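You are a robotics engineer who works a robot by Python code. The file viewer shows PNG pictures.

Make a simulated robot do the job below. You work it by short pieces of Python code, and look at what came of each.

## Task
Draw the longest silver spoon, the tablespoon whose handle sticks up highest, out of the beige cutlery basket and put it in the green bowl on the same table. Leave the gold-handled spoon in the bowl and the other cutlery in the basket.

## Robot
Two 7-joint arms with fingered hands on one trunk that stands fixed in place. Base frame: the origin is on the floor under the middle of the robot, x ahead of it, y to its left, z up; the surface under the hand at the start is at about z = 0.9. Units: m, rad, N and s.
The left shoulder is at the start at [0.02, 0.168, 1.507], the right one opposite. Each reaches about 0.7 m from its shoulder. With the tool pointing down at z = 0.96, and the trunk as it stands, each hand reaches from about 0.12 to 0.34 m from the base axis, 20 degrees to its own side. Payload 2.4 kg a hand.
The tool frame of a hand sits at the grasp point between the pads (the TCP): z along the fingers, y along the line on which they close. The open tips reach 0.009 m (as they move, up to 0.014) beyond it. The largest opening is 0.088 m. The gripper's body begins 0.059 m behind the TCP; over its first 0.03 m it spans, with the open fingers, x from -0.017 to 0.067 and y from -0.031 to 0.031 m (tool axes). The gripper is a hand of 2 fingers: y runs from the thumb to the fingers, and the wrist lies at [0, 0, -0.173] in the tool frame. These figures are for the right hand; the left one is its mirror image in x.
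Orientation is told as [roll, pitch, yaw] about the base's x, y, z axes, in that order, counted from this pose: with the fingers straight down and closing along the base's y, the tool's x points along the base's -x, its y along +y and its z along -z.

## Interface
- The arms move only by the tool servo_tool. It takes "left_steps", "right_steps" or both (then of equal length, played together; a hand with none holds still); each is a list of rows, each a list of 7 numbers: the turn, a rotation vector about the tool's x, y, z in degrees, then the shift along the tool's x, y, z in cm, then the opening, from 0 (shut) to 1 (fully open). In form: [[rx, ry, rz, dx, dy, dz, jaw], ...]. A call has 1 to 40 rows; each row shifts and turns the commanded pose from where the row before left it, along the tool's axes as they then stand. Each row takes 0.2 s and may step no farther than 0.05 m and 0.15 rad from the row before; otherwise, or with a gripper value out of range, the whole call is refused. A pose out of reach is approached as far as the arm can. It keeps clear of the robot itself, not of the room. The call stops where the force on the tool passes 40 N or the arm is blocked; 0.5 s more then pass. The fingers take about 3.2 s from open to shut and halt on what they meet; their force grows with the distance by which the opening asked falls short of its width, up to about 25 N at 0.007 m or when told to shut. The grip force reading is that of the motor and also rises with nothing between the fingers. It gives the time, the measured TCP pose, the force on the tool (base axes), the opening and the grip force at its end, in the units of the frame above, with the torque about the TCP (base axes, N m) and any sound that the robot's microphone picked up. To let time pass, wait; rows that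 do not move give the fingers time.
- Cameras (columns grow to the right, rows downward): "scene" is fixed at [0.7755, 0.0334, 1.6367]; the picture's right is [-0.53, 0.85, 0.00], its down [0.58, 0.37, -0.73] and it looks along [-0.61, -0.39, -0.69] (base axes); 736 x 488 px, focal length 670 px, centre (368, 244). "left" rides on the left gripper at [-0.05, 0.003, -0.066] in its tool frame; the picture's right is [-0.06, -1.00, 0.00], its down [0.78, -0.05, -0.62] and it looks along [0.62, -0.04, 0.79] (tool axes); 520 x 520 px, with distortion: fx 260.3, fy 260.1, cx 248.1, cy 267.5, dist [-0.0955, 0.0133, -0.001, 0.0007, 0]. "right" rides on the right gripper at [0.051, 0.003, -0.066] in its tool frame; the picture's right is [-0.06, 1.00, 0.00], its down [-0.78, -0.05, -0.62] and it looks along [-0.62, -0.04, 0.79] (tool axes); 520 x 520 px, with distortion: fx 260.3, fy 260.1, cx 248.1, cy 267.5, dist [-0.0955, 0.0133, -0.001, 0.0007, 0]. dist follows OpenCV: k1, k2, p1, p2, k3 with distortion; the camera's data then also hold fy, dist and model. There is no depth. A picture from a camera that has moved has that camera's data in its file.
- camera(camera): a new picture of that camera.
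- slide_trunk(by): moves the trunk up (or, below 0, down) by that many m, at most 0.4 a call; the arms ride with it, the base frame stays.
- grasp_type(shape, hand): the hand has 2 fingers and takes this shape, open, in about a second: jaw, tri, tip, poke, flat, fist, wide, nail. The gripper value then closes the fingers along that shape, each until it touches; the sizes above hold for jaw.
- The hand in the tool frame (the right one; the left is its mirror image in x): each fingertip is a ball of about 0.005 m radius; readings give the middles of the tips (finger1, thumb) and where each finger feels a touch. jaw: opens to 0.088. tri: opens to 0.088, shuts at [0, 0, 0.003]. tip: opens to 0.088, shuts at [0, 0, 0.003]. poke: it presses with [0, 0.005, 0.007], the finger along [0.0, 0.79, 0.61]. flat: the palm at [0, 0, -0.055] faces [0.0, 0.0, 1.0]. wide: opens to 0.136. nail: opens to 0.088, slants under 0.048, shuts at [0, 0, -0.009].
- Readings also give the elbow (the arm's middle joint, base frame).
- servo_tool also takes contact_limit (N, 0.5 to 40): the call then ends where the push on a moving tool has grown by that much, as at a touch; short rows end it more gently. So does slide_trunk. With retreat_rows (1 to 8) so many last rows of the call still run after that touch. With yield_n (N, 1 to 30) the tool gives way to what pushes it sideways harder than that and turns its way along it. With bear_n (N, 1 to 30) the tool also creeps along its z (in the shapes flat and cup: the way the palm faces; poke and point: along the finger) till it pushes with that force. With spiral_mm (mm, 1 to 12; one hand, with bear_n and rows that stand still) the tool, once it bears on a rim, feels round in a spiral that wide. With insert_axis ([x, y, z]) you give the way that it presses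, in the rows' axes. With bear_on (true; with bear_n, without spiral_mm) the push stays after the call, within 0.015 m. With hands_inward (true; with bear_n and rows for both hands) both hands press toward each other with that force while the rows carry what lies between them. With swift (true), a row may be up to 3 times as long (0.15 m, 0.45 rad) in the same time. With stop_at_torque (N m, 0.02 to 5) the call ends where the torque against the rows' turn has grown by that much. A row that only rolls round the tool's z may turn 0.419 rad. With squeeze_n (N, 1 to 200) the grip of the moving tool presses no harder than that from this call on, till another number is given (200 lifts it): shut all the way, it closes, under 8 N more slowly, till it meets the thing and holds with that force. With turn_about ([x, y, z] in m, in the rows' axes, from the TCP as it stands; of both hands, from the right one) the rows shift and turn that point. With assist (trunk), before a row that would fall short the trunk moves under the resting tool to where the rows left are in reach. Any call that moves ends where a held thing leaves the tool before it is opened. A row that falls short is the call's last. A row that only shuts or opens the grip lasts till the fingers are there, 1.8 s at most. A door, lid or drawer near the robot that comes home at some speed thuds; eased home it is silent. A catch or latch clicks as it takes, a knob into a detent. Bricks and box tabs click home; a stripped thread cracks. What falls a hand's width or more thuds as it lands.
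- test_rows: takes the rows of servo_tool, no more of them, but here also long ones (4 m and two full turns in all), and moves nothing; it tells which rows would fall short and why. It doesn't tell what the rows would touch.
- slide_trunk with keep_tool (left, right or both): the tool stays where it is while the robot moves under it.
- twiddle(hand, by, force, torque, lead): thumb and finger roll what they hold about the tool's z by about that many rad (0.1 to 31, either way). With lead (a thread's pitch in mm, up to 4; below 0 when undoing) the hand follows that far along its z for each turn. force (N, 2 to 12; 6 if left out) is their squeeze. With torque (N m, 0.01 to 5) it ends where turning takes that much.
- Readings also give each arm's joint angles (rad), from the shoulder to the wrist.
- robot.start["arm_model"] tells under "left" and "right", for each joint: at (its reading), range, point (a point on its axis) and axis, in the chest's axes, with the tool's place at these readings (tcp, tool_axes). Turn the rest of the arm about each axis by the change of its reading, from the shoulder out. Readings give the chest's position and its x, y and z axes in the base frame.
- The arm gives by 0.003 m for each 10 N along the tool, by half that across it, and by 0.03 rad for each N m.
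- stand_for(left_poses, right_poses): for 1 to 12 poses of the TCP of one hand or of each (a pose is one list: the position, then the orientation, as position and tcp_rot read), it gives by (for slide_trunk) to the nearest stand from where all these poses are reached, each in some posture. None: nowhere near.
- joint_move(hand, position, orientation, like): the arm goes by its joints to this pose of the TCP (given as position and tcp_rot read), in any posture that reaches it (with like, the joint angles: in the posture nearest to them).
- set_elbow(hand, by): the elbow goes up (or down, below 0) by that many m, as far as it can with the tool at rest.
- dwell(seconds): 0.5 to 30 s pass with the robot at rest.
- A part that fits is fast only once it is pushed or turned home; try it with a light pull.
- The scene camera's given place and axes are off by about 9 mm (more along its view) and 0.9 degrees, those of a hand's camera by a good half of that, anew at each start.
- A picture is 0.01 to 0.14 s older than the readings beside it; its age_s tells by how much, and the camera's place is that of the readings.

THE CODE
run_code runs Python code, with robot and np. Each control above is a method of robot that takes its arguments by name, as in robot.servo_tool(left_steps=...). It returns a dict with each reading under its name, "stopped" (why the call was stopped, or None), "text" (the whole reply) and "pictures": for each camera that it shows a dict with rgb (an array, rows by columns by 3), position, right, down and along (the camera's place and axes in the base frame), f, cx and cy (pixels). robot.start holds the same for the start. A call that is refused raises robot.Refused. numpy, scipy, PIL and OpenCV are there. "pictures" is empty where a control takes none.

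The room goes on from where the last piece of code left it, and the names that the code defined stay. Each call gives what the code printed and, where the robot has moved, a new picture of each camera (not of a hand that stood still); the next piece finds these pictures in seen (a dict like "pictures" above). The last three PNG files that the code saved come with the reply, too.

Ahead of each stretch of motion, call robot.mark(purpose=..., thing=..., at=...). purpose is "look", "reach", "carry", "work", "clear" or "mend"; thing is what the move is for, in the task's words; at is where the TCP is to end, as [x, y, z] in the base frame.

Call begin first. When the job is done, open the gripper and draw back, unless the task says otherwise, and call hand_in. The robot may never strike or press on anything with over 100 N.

Request:
begin()

```text
The code runs in /workdir/runs/start0.
t: 0.0
left_position: [0.3546, -0.0497, 1.1587]
left_tcp_rot: [0.001, 0.002, 0.001]
left_contact_force: [0.3, -0.3, 0.0]
left_wrist_torque: [0.01, -0.03, -0.01]
left_grip_width: 0.0879
left_finger_force: 0.0
left_shape: jaw
left_fingertips: [[-0.0001, 0.0486, 0.003], [-0.0006, -0.0497, 0.0033]]
left_joint angles: [0.935, 0.134, -1.358, 1.41, -2.211, 1.567, -0.363]
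left_elbow: [0.2416, 0.1761, 1.3496]
right_position: [0.2748, -0.2961, 1.263]
right_tcp_rot: [0.0, 0.003, 0.0]
right_contact_force: [0.2, 1.0, -0.9]
right_wrist_torque: [-0.03, -0.02, 0.0]
right_grip_width: 0.0882
right_finger_force: 0.0
right_shape: jaw
right_fingertips: [[0.0002, 0.0485, 0.0041], [-0.0003, -0.0491, 0.0032]]
right_joint angles: [0.173, 1.318, -0.311, 2.182, -1.854, 1.604, 2.238]
right_elbow: [0.0593, -0.4274, 1.4356]
trunk travel left (down, up): [-0.736, 0.114]
chest position: [0.0034, -0.0033, 1.5071]
chest axes: [[1.0, 0.0002, -0.004], [-0.0002, 1.0, 0.0016], [0.004, -0.0016, 1.0]]
at 0 s; pictures: scene, right, left
```

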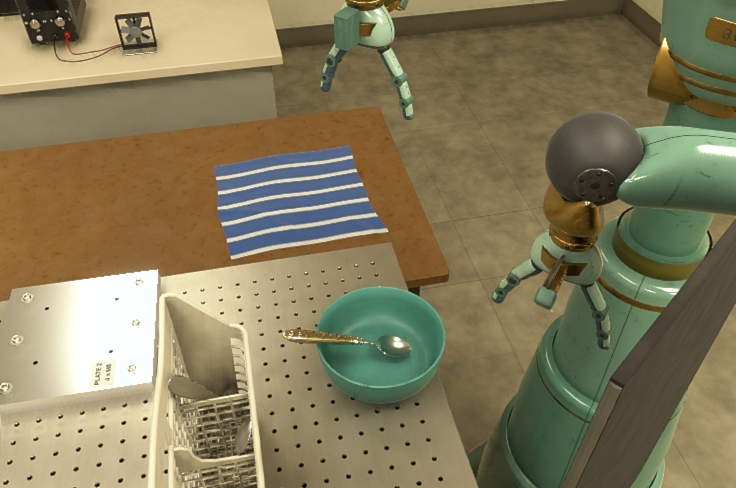

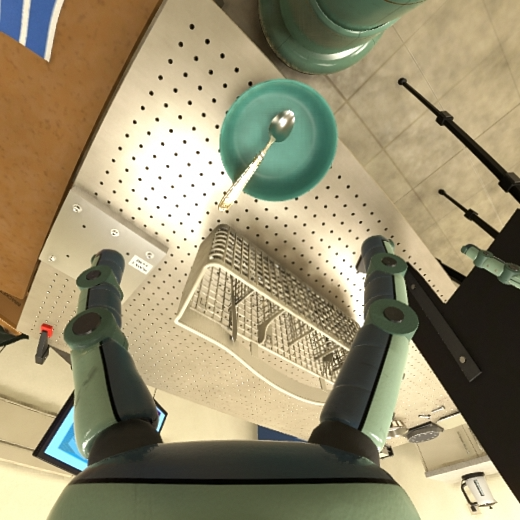

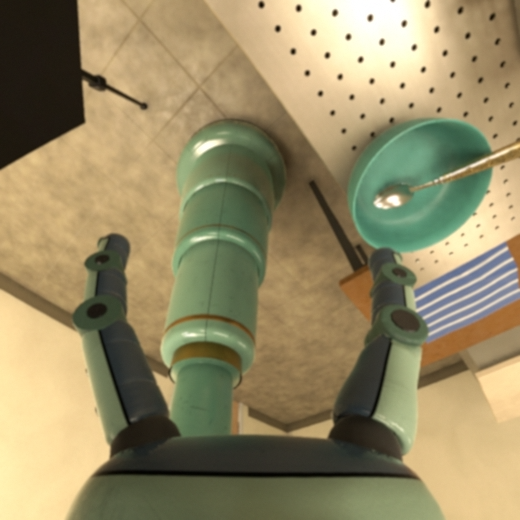

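```python
import cv2, json
from PIL import Image
S=robot.start
print(S.keys())
P=S['pictures']
for k,v in P.items():
    print(k,{a:(b if a!='rgb' else b.shape) for a,b in v.items()})
print(S['arm_model'])
def crop(p,box,s,name):
    im=Image.fromarray(p['rgb']).crop(box); im=im.resize((im.width*s,im.height*s),Image.BICUBIC); im.save(name)
crop(P['scene'],(120,270,330,488),5,'a.png')
crop(P['right'],(160,200,380,420),5,'b.png')
```

```text
dict_keys(['stopped', 'text', 't', 'left_position', 'left_tcp_rot', 'left_contact_force', 'left_wrist_torque', 'left_grip_width', 'left_finger_force', 'left_shape', 'left_fingertips', 'left_joint angles', 'left_elbow', 'right_position', 'right_tcp_rot', 'right_contact_force', 'right_wrist_torque', 'right_grip_width', 'right_finger_force', 'right_shape', 'right_fingertips', 'right_joint angles', 'right_elbow', 'trunk travel left (down, up)', 'chest position', 'chest axes', 'pictures', 'arm_model'])
scene {'position': array([0.7755, 0.0334, 1.6367]), 'right': array([-0.534 ,  0.8455,  0.    ]), 'down': array([ 0.5822,  0.3677, -0.7251]), 'along': array([-0.6131, -0.3872, -0.6886]), 'f': 670.4, 'cx': 368.0, 'cy': 244.0, 'age_s': 0.068, 'rgb': (488, 736, 3)}
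right {'position': array([ 0.2261, -0.2913,  1.3284]), 'right': array([0.06  , 0.9982, 0.0034]), 'down': array([ 0.7842, -0.0492,  0.6185]), 'along': array([ 0.6176, -0.0345, -0.7858]), 'f': 260.3, 'cx': 248.1, 'cy': 267.5, 'fy': 260.1, 'dist': array([-0.0955,  0.0133, -0.001 ,  0.0007,  0.    ]), 'model': 'radial', 'age_s': 0.039, 'rgb': (520, 520, 3)}
left {'position': array([ 0.4049, -0.0478,  1.2239]), 'right': array([ 0.0631, -0.998 , -0.0013]), 'down': array([-0.7834, -0.0503,  0.6195]), 'along': array([-0.6184, -0.038 , -0.785 ]), 'f': 260.3, 'cx': 248.1, 'cy': 267.5, 'fy': 260.1, 'dist': array([-0.0955,  0.0133, -0.001 ,  0.0007,  0.    ]), 'model': 'radial', 'age_s': 0.041, 'rgb': (520, 520, 3)}
{'left': {'at': [0.93532, 0.13387, -1.35717, 1.41005, -2.21151, 1.56696, -0.36268], 'range': [[-1.15192, 2.96706], [-0.40143, 2.56563], [-2.56563, 2.56563], [0.03491, 2.51327], [-2.86234, 2.86234], [-2.00713, 2.00713], [-3.00197, 3.00197]], 'point': [[0.0161, 0.1061, 0.0002], [0.0161, 0.1702, 0.0001], [0.0809, 0.181, -0.0474], [0.2385, 0.1794, -0.1558], [0.2875, 0.1126, -0.1721], [0.3478, -0.046, -0.1721], [0.3482, -0.0461, -0.2271]], 'axis': [[0.0, -1.0, 0.0016], [0.5915, 0.0013, 0.8063], [-0.7991, -0.1325, 0.5864], [-0.5552, -0.2113, -0.8044], [-0.3554, 0.9347, -0.0003], [0.9347, 0.3554, 0.0045], [-0.0057, 0.0022, 1.0]], 'slides': [False, False, False, False, False, False, False], 'tcp': [0.3488, -0.0464, -0.3452], 'tool_axes': [[-1.0, -0.0006, -0.0057], [-0.0006, 1.0, -0.0022], [0.0057, -0.0022, -1.0]]}, 'right': {'at': [0.17209, 1.31825, -0.31119, 2.18149, -1.85267, 1.60448, 2.23664], 'range': [[-1.15192, 2.96706], [-0.40143, 2.56563], [-2.56563, 2.56563], [0.03491, 2.51327], [-2.86234, 2.86234], [-2.00713, 2.00713], [-3.00197, 3.00197]], 'point': [[0.0161, -0.1013,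 0.0006], [0.0161, -0.1654, 0.0007], [0.0196, -0.244, -0.0192], [0.055, -0.4252, -0.069], [0.1343, -0.3965, -0.0736], [0.2676, -0.2916, -0.0674], [0.2679, -0.2917, -0.1224]], 'axis': [[0.0, -1.0, 0.0016], [-0.9848, -0.0003, -0.1738], [0.0434, -0.9687, -0.2446], [0.1414, -0.2364, 0.9613], [0.7854, 0.6179, 0.0365], [-0.6182, 0.786, -0.0052], [0.0054, -0.0024, -1.0]], 'slides': [False, False, False, False, False, False, False], 'tcp': [0.2685, -0.292, -0.2404], 'tool_axes': [[-1.0, -0.0006, -0.0054], [-0.0006, 1.0, -0.0024], [0.0054, -0.0024, -1.0]]}}
at 0 s; pictures: a.png, b.png
```

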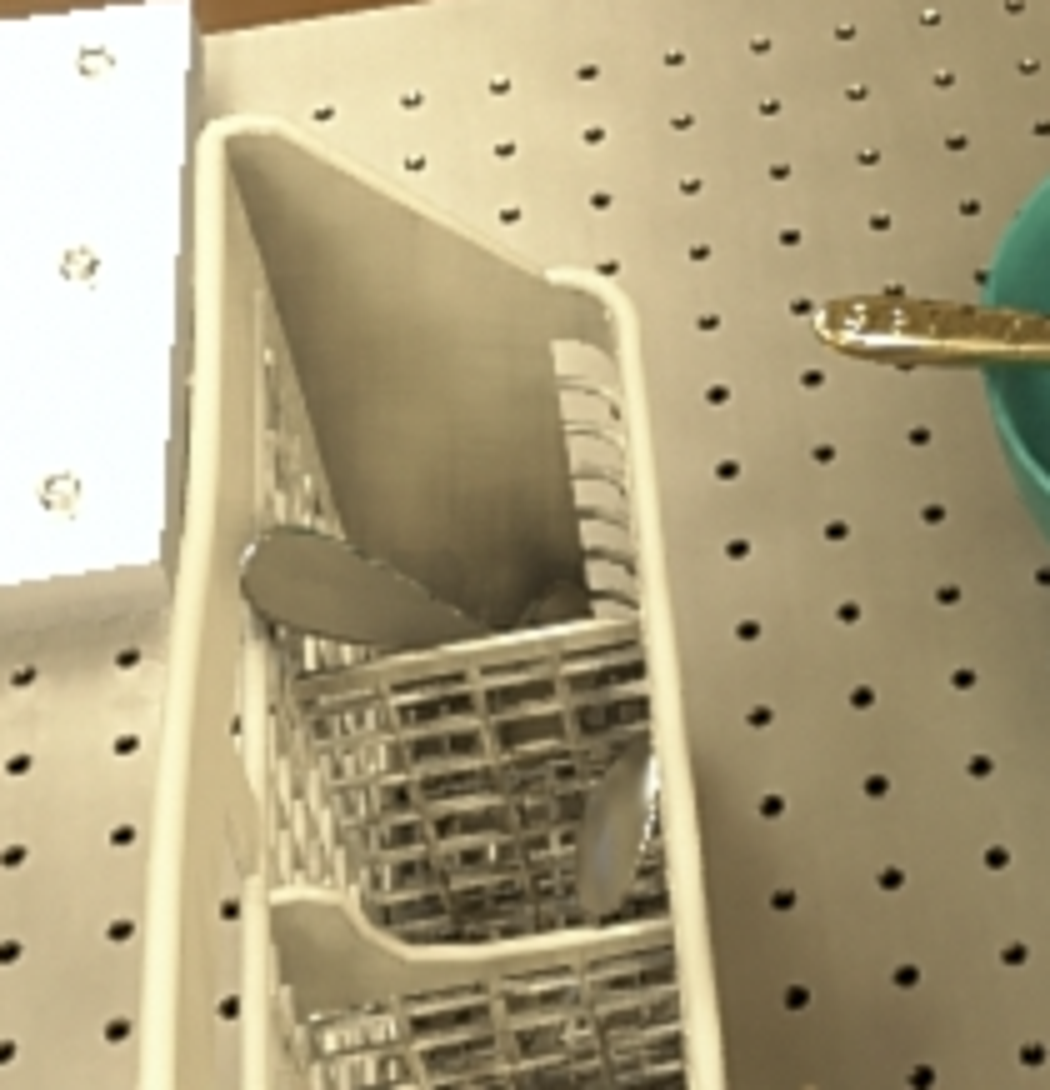

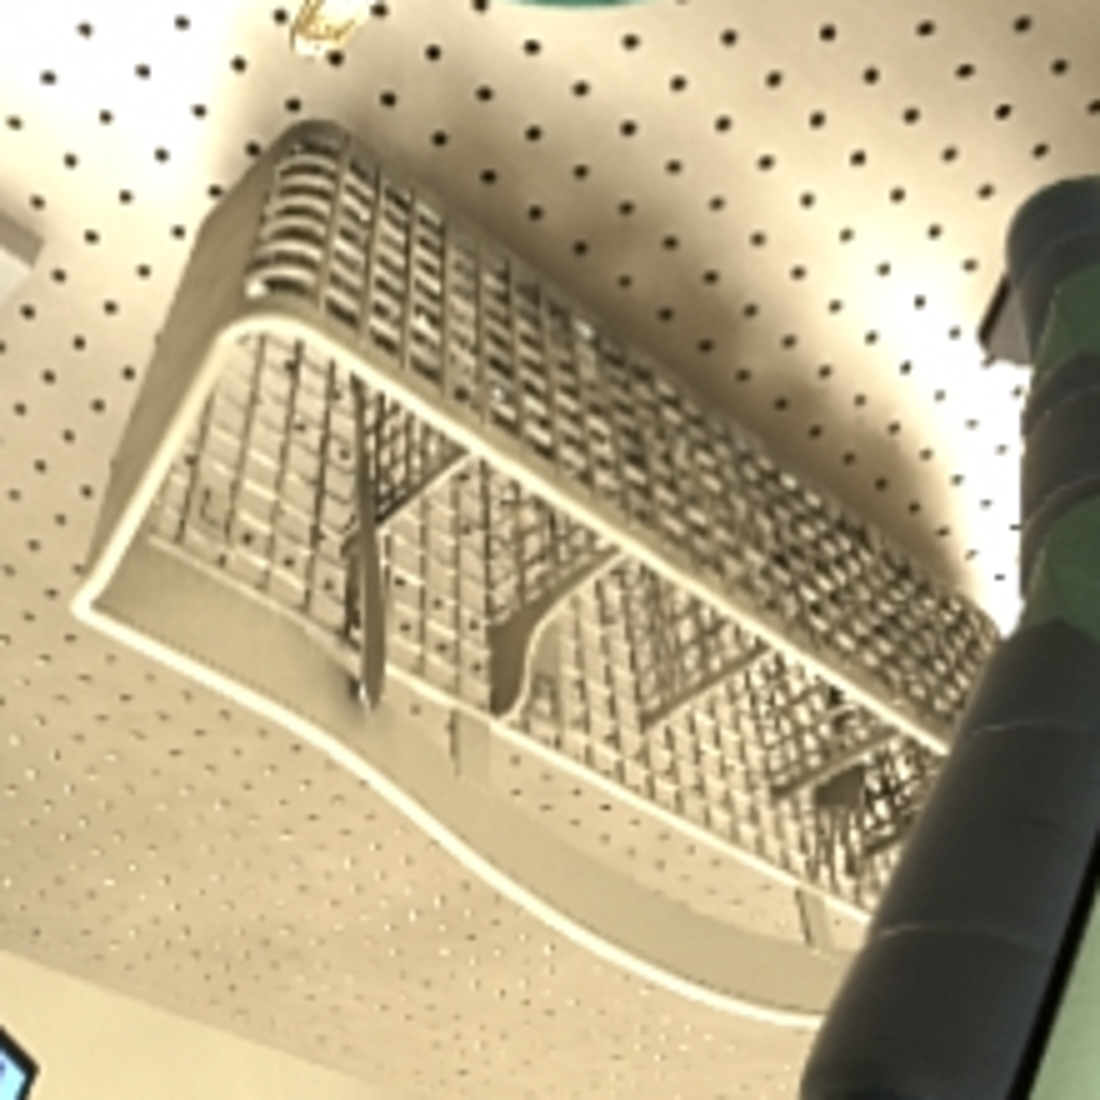

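```python
def ray(p,u,v):
    if 'dist' in p:
        K=np.array([[p['f'],0,p['cx']],[0,p['fy'],p['cy']],[0,0,1]])
        x,y=cv2.undistortPointsIter(np.array([[[u,v]]],float),K,p['dist'],None,None,(3,100,1e-9))[0,0]
    else:
        x,y=(u-p['cx'])/p['f'],(v-p['cy'])/p['f']
    d=p['along']+x*p['right']+y*p['down']
    return p['position'],d/np.linalg.norm(d)
def proj(p,X):
    d=np.array(X)-p['position']; c=np.array([d@p['right'],d@p['down'],d@p['along']])
    if 'dist' in p:
        K=np.array([[p['f'],0,p['cx']],[0,p['fy'],p['cy']],[0,0,1]])
        return cv2.projectPoints(c[None],np.zeros(3),np.zeros(3),K,p['dist'])[0][0,0]
    return np.array([p['cx']+p['f']*c[0]/c[2],p['cy']+p['f']*c[1]/c[2]])
def tri(*obs):
    A=np.zeros((3,3));b=np.zeros(3);R=[ray(*o) for o in obs]
    for o,d in R:
        M=np.eye(3)-np.outer(d,d);A+=M;b+=M@o
    X=np.linalg.solve(A,b)
    return X.round(4),[round(float(np.linalg.norm(np.cross(X-o,d))),4) for o,d in R]
def onz(p,u,v,z):
    o,d=ray(p,u,v);return (o+d*(z-o[2])/d[2]).round(4)
s,r,l=P['scene'],P['right'],P['left']
A=lambda x,y:(s,120+x/5-.5,270+y/5-.5)
B=lambda x,y:(r,160+x/5-.5,200+y/5-.5)
print('tip',tri(A(245,570),B(370,708)))
print('high corner',tri(A(215,128),B(80,605)))
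print('low corner',tri(A(610,285),B(250,322)))
print('div1 low',tri(A(645,625),B(480,448)))
print('div1 high',tri(A(300,682),B(345,545)))
print('div2 low',tri(A(680,930),B(630,550)))
print('div2 high',tri(A(262,895),B(497,718)))
print('gold tip',tri((s,284,334),(r,222,209)))
print('gold bowl',tri((s,394,346),(r,283,124),(l,393,197)))
crop(s,(270,270,470,420),5,'a.png')
crop(r,(200,60,360,220),6,'b.png')
crop(l,(330,100,520,270),5,'c.png')
```

```text
tip (array([ 0.5577, -0.3335,  1.0878]), [0.0007, 0.0007])
high corner (array([ 0.4866, -0.4049,  1.1052]), [0.0027, 0.0027])
low corner (array([ 0.4391, -0.3535,  1.0426]), [0.0034, 0.0034])
div1 low (array([ 0.5009, -0.293 ,  1.0318]), [0.0027, 0.0027])
div1 high (array([ 0.5483, -0.3434,  1.0281]), [0.0008, 0.0008])
div2 low (array([ 0.5518, -0.2437,  1.03  ]), [0.0039, 0.0039])
div2 high (array([ 0.5994, -0.295 ,  1.0635]), [0.0006, 0.0006])
gold tip (array([ 0.387 , -0.3364,  0.984 ]), [0.0012, 0.0012])
gold bowl (array([ 0.2887, -0.2393,  0.9181]), [0.0055, 0.0053, 0.0008])
at 0 s; pictures: a.png, b.png, c.png
```

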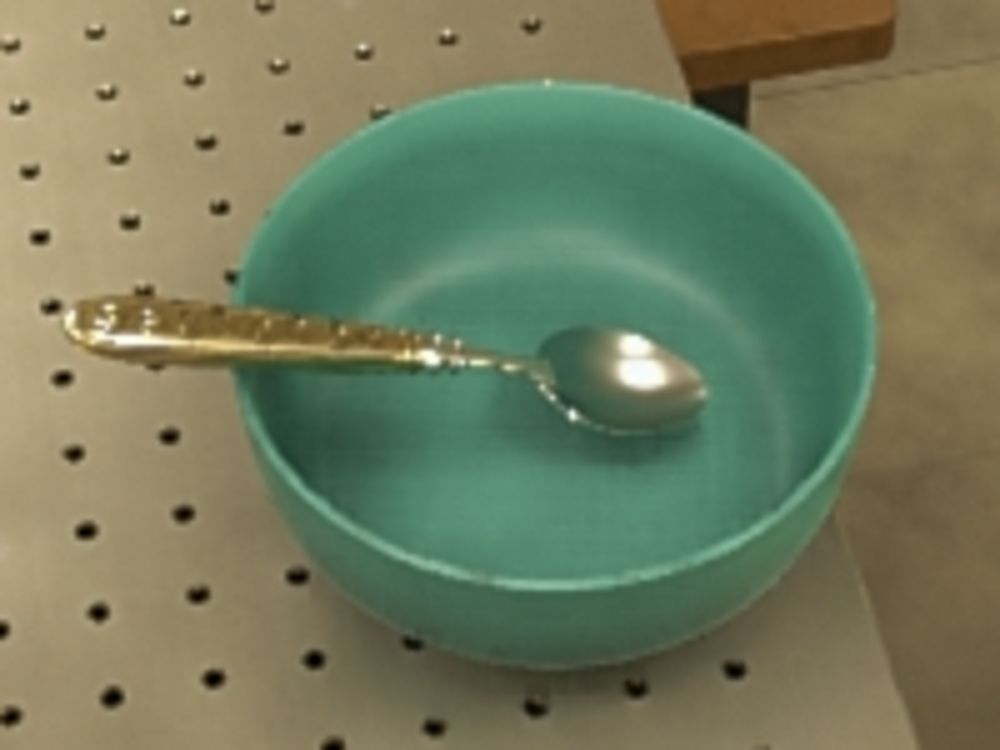

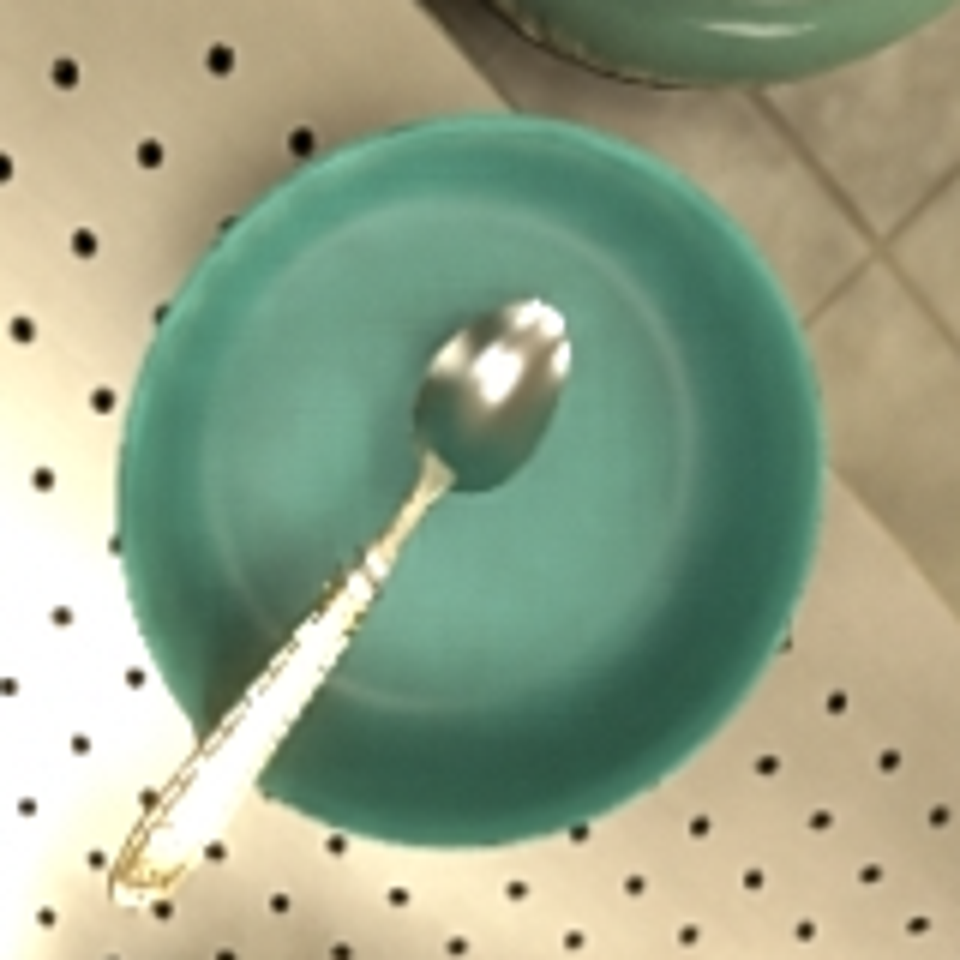

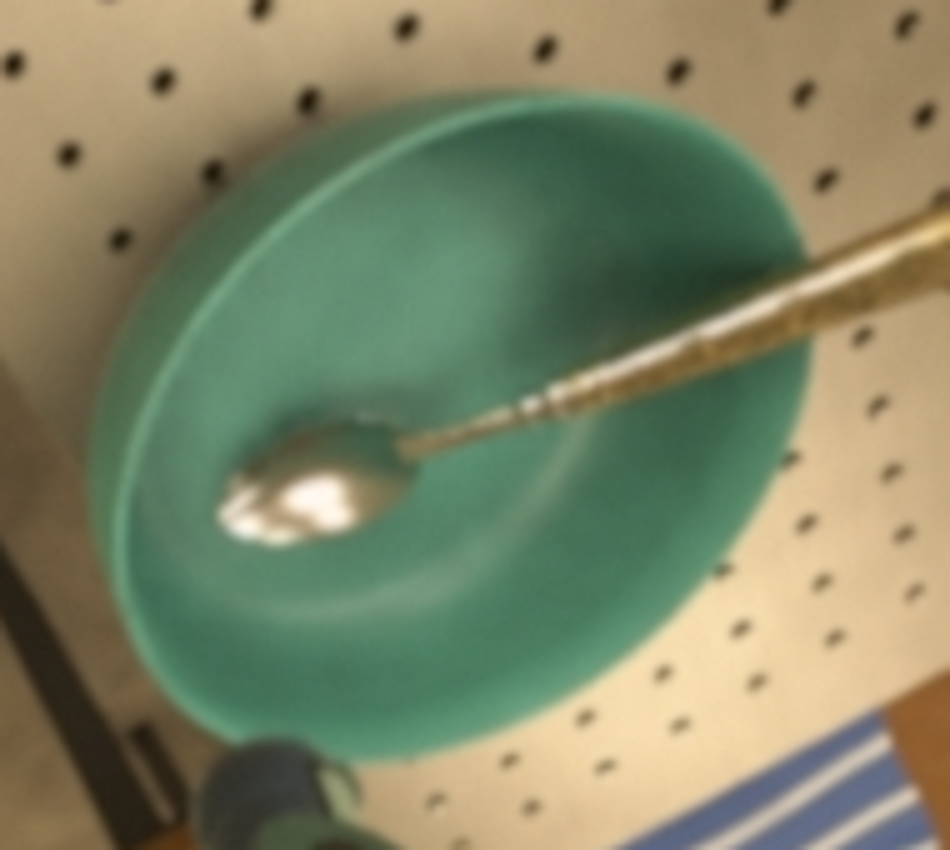

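```python
from scipy.spatial.transform import Rotation as Rot, Slerp
from scipy.optimize import least_squares
R0=np.diag([-1.,1,-1])
def Rof(rpy): return Rot.from_euler('xyz',rpy).as_matrix()@R0
def rpyof(R): return Rot.from_matrix(R@R0.T).as_euler('xyz')
crop(s,(436,100,736,488),3,'a.png')
im=(255*(r['rgb']/255.)**0.5).astype(np.uint8); crop({'rgb':im},(330,50,520,450),3,'b.png')
im=(255*(l['rgb']/255.)**0.5).astype(np.uint8); crop({'rgb':im},(0,0,520,520),2,'c.png')
rim=[(s,270+x/5-.5,270+y/5-.5) for x,y in [(548,84),(700,108),(820,195),(873,320),(830,460),(700,555),(550,584),(400,555),(280,465),(240,280),(330,155),(440,100)]]
rim+=[(r,200+x/6-.5,60+y/6-.5) for x,y in [(490,117),(700,195),(820,450),(740,710),(470,845),(300,803),(150,630),(122,480),(180,295),(330,157)]]
rim+=[(l,330+x/5-.5,100+y/5-.5) for x,y in [(580,100),(740,160),(810,340),(720,550),(560,700),(200,705),(120,540),(180,340),(350,175)]]
def res(q): return [np.linalg.norm((lambda o,d:o+d*(q[2]-o[2])/d[2])(*ray(*o))[:2]-q[:2])-q[3] for o in rim]
o=least_squares(res,[.3,-.25,.96,.08]);print(o.x,np.round(o.fun,3))
for pt in [(390,245),(476,488)]: print('edge s',onz(s,*pt,.9))
for pt in [(215,0),(455,285),(447,303),(360,265),(478,378),(412,275)]: print('r',pt,onz(r,*pt,.9))
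for t in (30,40,50):
  for yaw in (-45,-30):
    rp=[0,-np.radians(t),np.radians(yaw)]
    print(t,yaw,Rof(rp)[:,2].round(2),robot.stand_for(right_poses=[[.545,-.335,1.065]+rp,[.54,-.32,1.24]+rp,[.39,-.23,.99,0,0,0]])['text'])
```

```text
[ 0.30821834 -0.24866357  0.95839574  0.07960769] [ 0.004  0.008  0.008  0.007  0.005  0.002  0.    -0.001 -0.002 -0.001
  0.     0.002 -0.006 -0.009 -0.008 -0.002  0.003  0.004  0.005  0.004
  0.001 -0.003 -0.    -0.002 -0.003 -0.007 -0.006 -0.005 -0.001  0.001
  0.   ]
edge s [ 0.1028 -0.35    0.9   ]
edge s [ 0.3987 -0.0572  0.9   ]
r (215, 0) [ 0.1437 -0.3259  0.9   ]
r (455, 285) [0.647  0.1766 0.9   ]
r (447, 303) [0.7085 0.1831 0.9   ]
r (360, 265) [ 0.5711 -0.0731  0.9   ]
r (478, 378) [1.1353 0.504  0.9   ]
r (412, 275) [0.6074 0.0542 0.9   ]
30 -45 [ 0.35 -0.35 -0.87] by: -0.2
30 -30 [ 0.43 -0.25 -0.87] by: -0.2
40 -45 [ 0.45 -0.45 -0.77] by: -0.2
40 -30 [ 0.56 -0.32 -0.77] by: -0.2
50 -45 [ 0.54 -0.54 -0.64] by: -0.3
50 -30 [ 0.66 -0.38 -0.64] by: -0.3
at 0 s; pictures: scene, a.png, b.png, c.png
```

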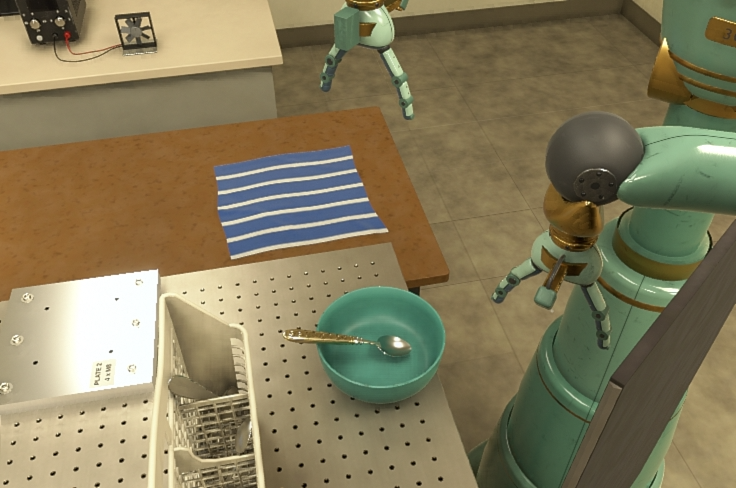

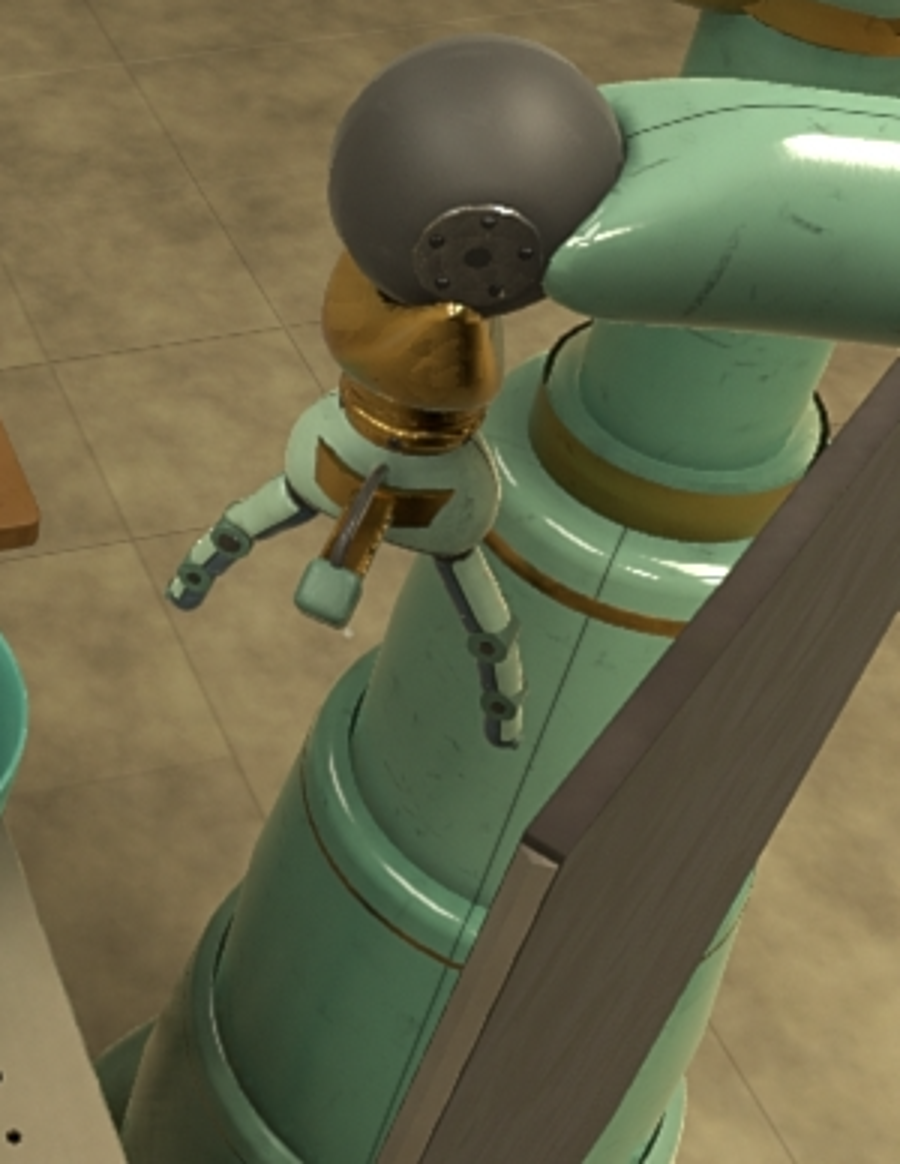

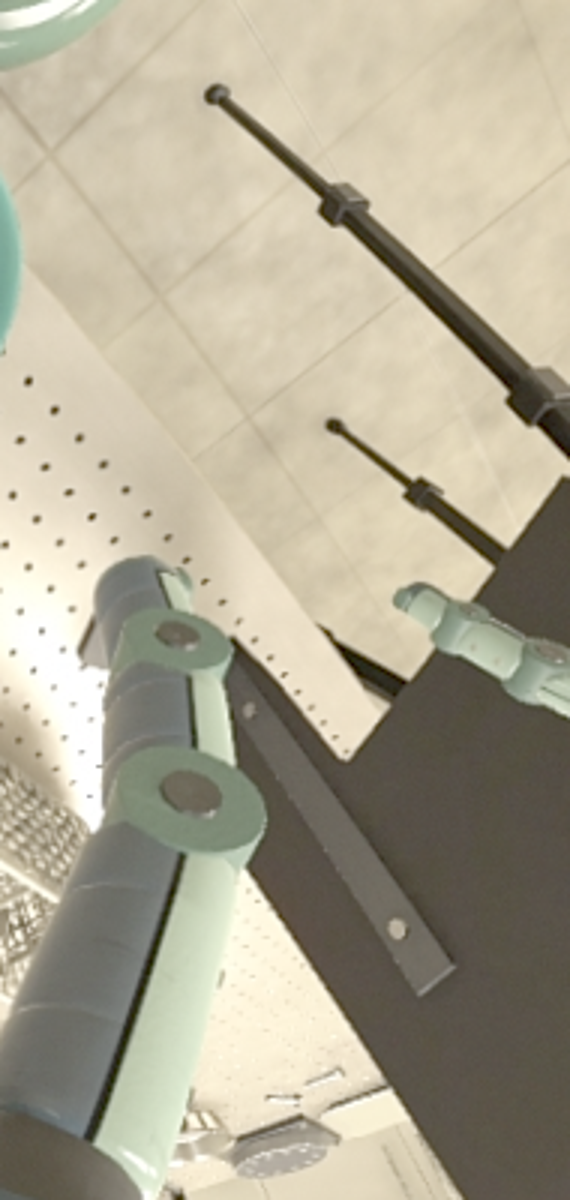

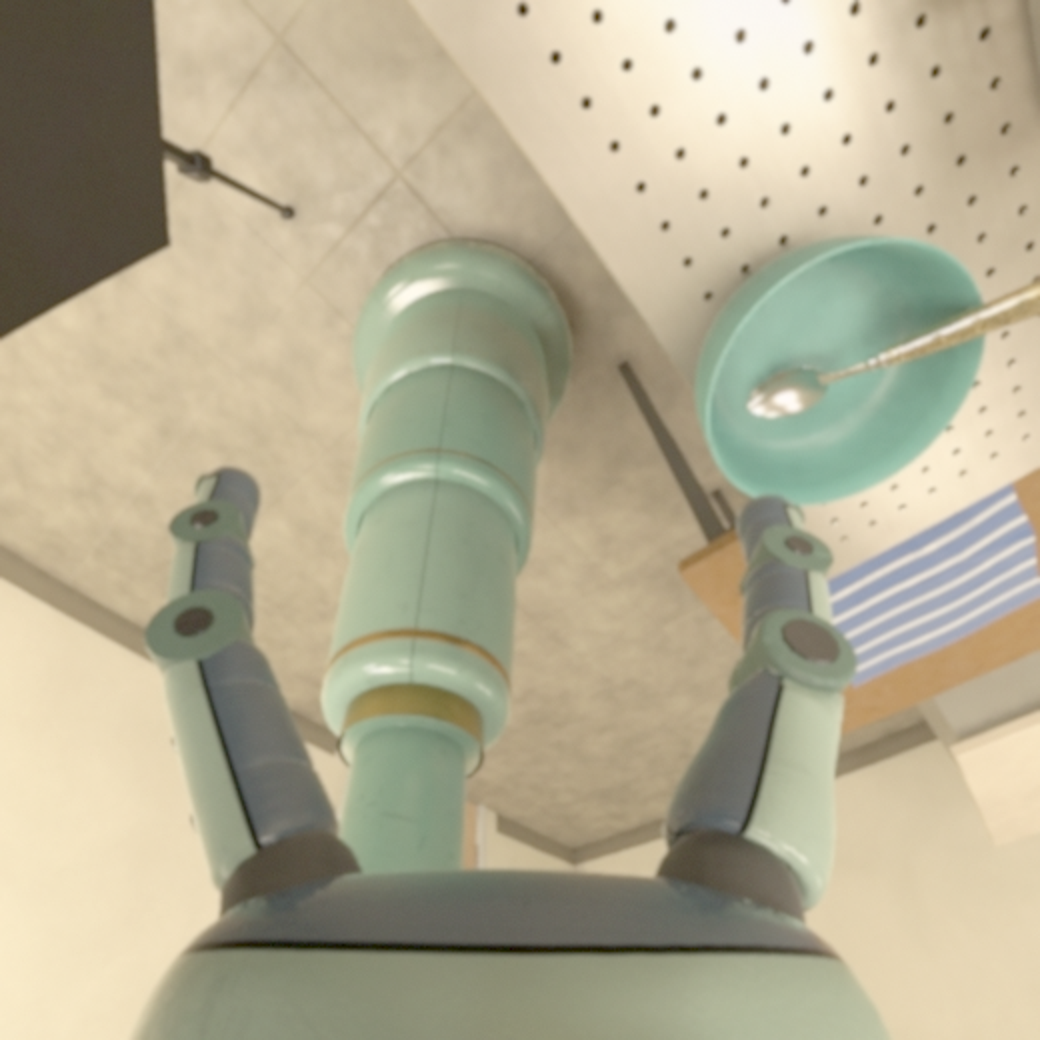

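```python
def az(p,u,v):
    o,d=ray(p,u,v); return o[:2],d[:2]/np.linalg.norm(d[:2])
def ix(a,b):
    t=np.linalg.solve(np.c_[a[1],-b[1]],b[0]-a[0]); return a[0]+t[0]*a[1]
print(az(s,611,381),az(s,562,487),az(r,412,340),az(r,487,448))
e=ix(az(s,611,381),az(r,450,394)); print('edge',e)
o,d=ray(s,611,381); t=np.linalg.norm(e-o[:2])/np.linalg.norm(d[:2]); top=o+t*d; print(top, onz(s,735,220,top[2]))
for z in (.9,.95,1.0,1.03,1.06,1.1):
    print(z,onz(r,446,304,z),onz(r,519,209,z),'|',onz(l,84,122,z),onz(l,77,0,z),onz(l,0,168,z))
print(az(l,84,122),az(l,0,168))
```

```text
(array([0.7755, 0.0334]), array([-0.99996696, -0.00812835])) (array([0.7755, 0.0334]), array([-0.99986196, -0.01661538])) (array([ 0.2261, -0.2913]), array([0.82412494, 0.56640805])) (array([ 0.2261, -0.2913]), array([0.80164916, 0.59779479]))
edge [0.67539012 0.03258624]
[0.67539012 0.03258624 1.51488553] [0.6052 0.0449 1.5149]
0.9 [0.712  0.1819 0.9   ] [0.4508 0.2299 0.9   ] | [0.3513 0.1396 0.9   ] [0.4612 0.119  0.9   ] [0.2958 0.2755 0.9   ]
0.95 [0.6553 0.1266 0.95  ] [0.4246 0.169  0.95  ] | [0.3596 0.1107 0.95  ] [0.4525 0.0932 0.95  ] [0.3127 0.2256 0.95  ]
1.0 [0.5986 0.0714 1.    ] [0.3984 0.1082 1.    ] | [0.3679 0.0817 1.    ] [0.4438 0.0675 1.    ] [0.3295 0.1757 1.    ]
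1.03 [0.5646 0.0383 1.03  ] [0.3826 0.0717 1.03  ] | [0.3728 0.0644 1.03  ] [0.4386 0.0521 1.03  ] [0.3396 0.1457 1.03  ]
1.06 [0.5305 0.0052 1.06  ] [0.3669 0.0352 1.06  ] | [0.3778 0.047  1.06  ] [0.4334 0.0366 1.06  ] [0.3497 0.1158 1.06  ]
1.1 [ 0.4852 -0.039   1.1   ] [ 0.3459 -0.0134  1.1   ] | [0.3844 0.0239 1.1   ] [0.4265 0.016  1.1   ] [0.3632 0.0759 1.1   ]
(array([ 0.4049, -0.0478]), array([-0.27480795,  0.96149914])) (array([ 0.4049, -0.0478]), array([-0.3196931 ,  0.94752115]))
at 0 s; pictures: none, as the robot has not moved
```

```python
O=np.array([.4866,-.4049,0]);av=np.array([.717,.697,0]);nv=np.array([.697,-.717,0]);Z=np.array([0,0,1.])
def W(a,n,z): return O+a*av+n*nv+z*Z
def Bk(X): X=np.array(X)-O; return np.array([X@av,X@nv,X[2]]).round(4)
last=S
def cur(): return np.array(last['right_position']),Rof(last['right_tcp_rot'])
def rows_from(poses,start=None):
    p,R=start or cur(); rows=[]
    for q,Q,j in poses:
        rv=Rot.from_matrix(R.T@Q).as_rotvec(degrees=True); d=R.T@(q-p)*100
        rows.append([float(x) for x in (*rv,*d,j)]); p,R=q,Q
    return rows
def ease(n):
    t=np.arange(1,n+1)/n; return 0.5*t+0.5*(3*t**2-2*t**3)
def line(p1,R1,j,n,start=None):
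    p,R=start or cur(); sl=Slerp([0,1],Rot.from_matrix([R,R1]))
    return [(p+(p1-p)*t,sl(min(t,1)).as_matrix(),j) for t in ease(n)]
def Rty(t,yaw,roll=0): return Rof(np.radians([roll,-t,yaw]))
def show(o):
    print('stopped',o['stopped'])
    for k in o:
        if k.startswith('right_') or k in('t','left_position','left_contact_force','chest position') or 'sound' in k: print(k,o[k])
W1=W(.075,-.055,1.31)
rows=rows_from(line(W1,Rty(10,-45),.5,11))
print(robot.test_rows(right_steps=rows)['text'])
```

```text
every row is in reach
right fingertips at the last pose, as now bent (base frame): [[0.536, -0.277, 1.308], [0.466, -0.347, 1.309]]
at 0 s; pictures: scene
```

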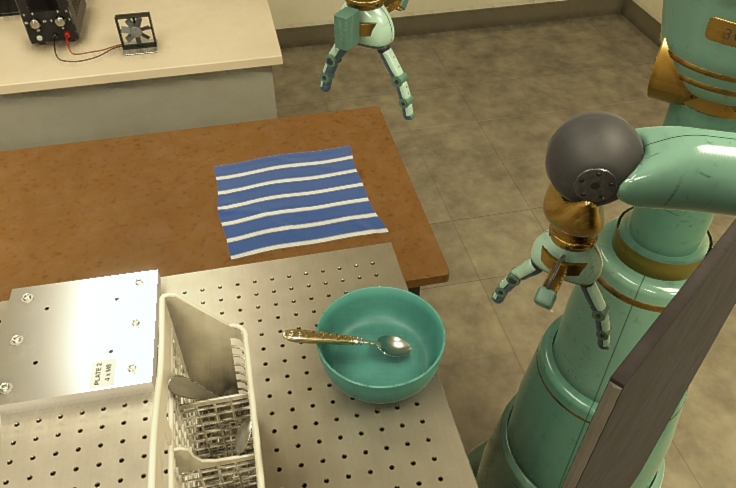

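```python
robot.mark(purpose='reach',thing='longest silver spoon',at=W1.round(3).tolist())
last=robot.servo_tool(right_steps=rows); show(last); print(W1, last['pictures'].keys())
r1=robot.camera(camera='right')['pictures']['right']
crop(r1,(130,0,520,200),4,'a.png')
crop(r1,(170,10,330,170),7,'b.png')
```

```text
stopped None
t 3.4
left_position [0.3544, -0.0495, 1.1586]
left_contact_force [-0.9, -0.5, -0.7]
right_position [0.5007, -0.3116, 1.3125]
right_tcp_rot [-0.002, -0.172, -0.78]
right_contact_force [0.5, 0.6, -0.2]
right_wrist_torque [0.04, 0.0, -0.02]
right_grip_width 0.0446
right_finger_force 0.1
right_shape jaw
right_fingertips [[0.0008, 0.0269, 0.004], [-0.0001, -0.0283, 0.0026]]
right_joint angles [1.112, 0.653, -0.712, 1.114, -2.318, 1.772, 2.524]
right_elbow [0.2319, -0.317, 1.426]
chest position [0.0058, -0.0026, 1.5064]
[ 0.50204 -0.31319  1.31   ] dict_keys([])
at 3 s; pictures: scene, right, a.png, b.png
```

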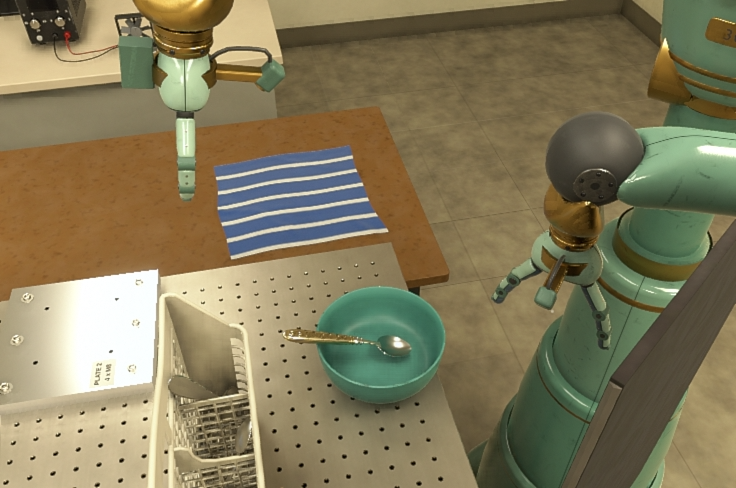

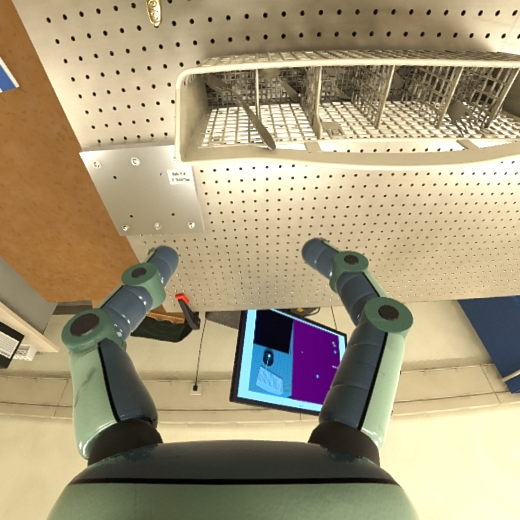

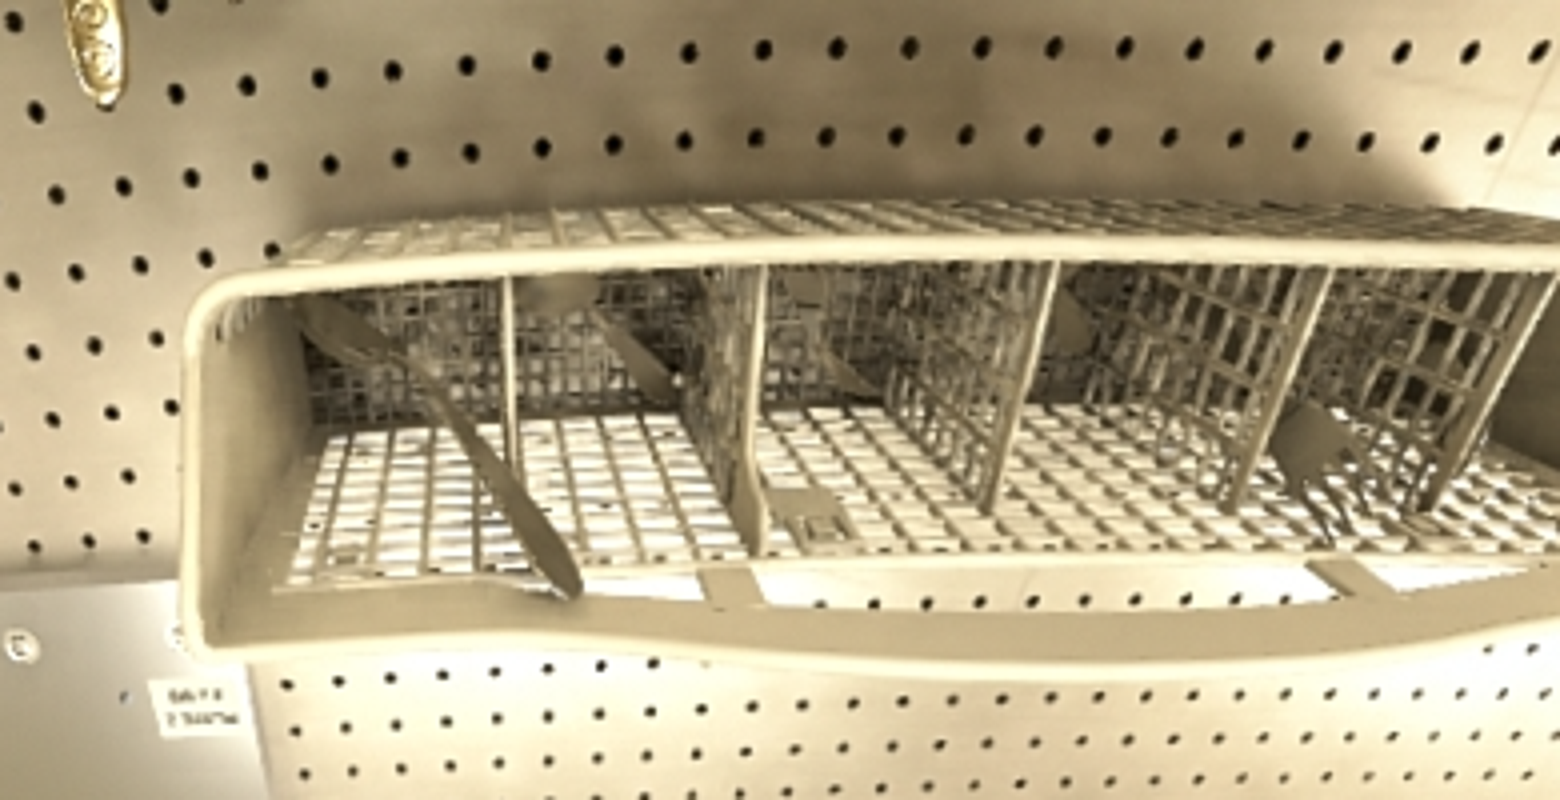

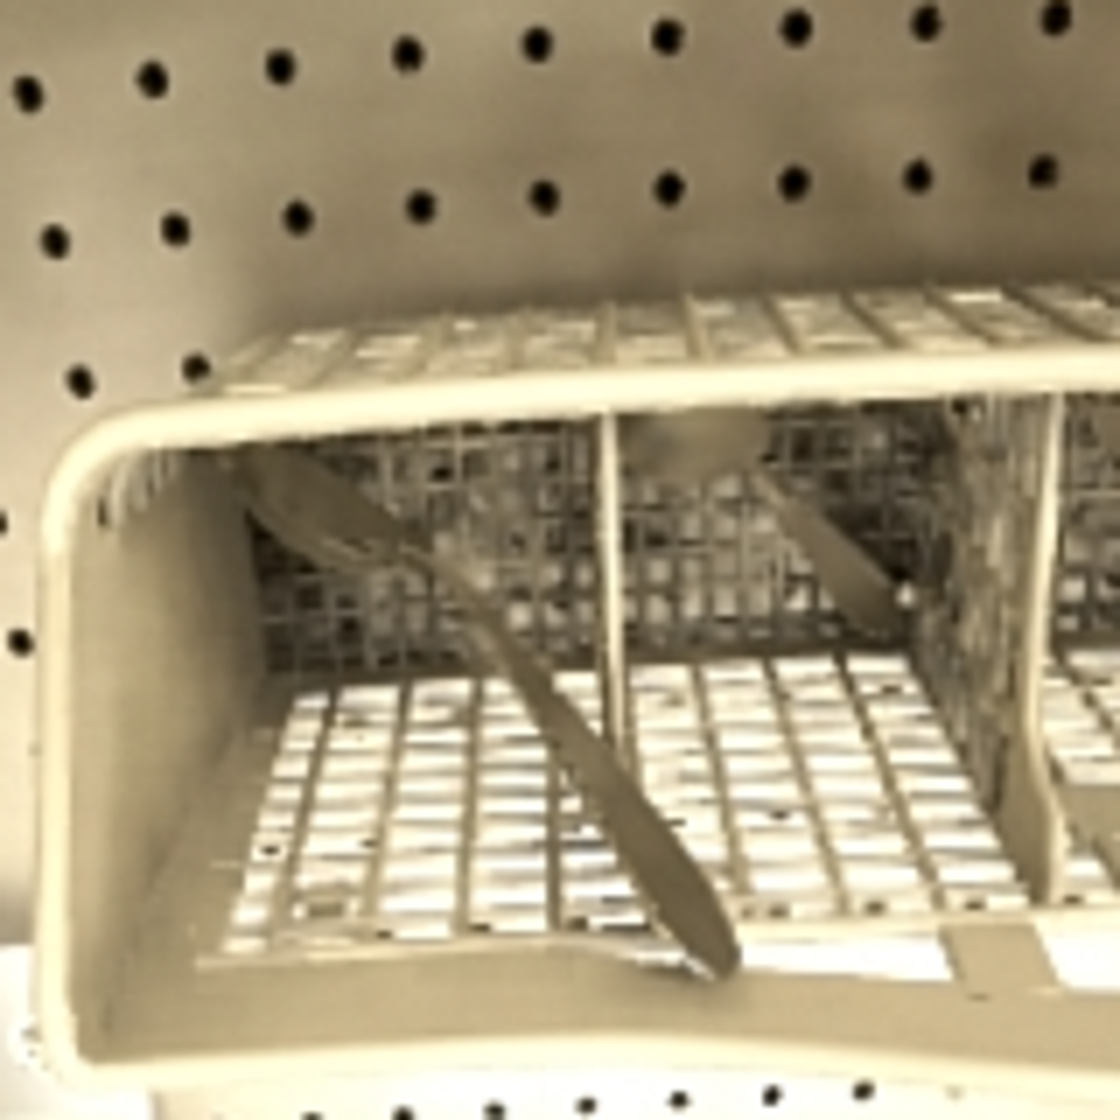

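```python
robot.mark(purpose='reach',thing='longest silver spoon',at=[.501,-.312,1.133])
last=robot.slide_trunk(by=-.18); show(last)
r2=robot.camera(camera='right')['pictures']['right']
s2=robot.camera(camera='scene')['pictures']['scene']
crop(r2,(130,50,370,290),5,'a.png')
```

```text
stopped None
t 6.1
left_position [0.3541, -0.0504, 0.9797]
left_contact_force [0.0, 0.7, -0.8]
right_position [0.5002, -0.3117, 1.1328]
right_tcp_rot [-0.002, -0.172, -0.78]
right_contact_force [-0.9, -0.5, -0.3]
right_wrist_torque [-0.02, -0.03, 0.03]
right_grip_width 0.0446
right_finger_force 0.1
right_shape jaw
right_fingertips [[0.0008, 0.0269, 0.004], [-0.0001, -0.0283, 0.0026]]
right_joint angles [1.168, 0.707, -0.834, 1.148, -2.211, 1.735, 2.578]
right_elbow [0.2301, -0.3278, 1.2543]
chest position [0.0095, -0.0011, 1.3273]
at 6 s; pictures: scene, right, left, a.png
```

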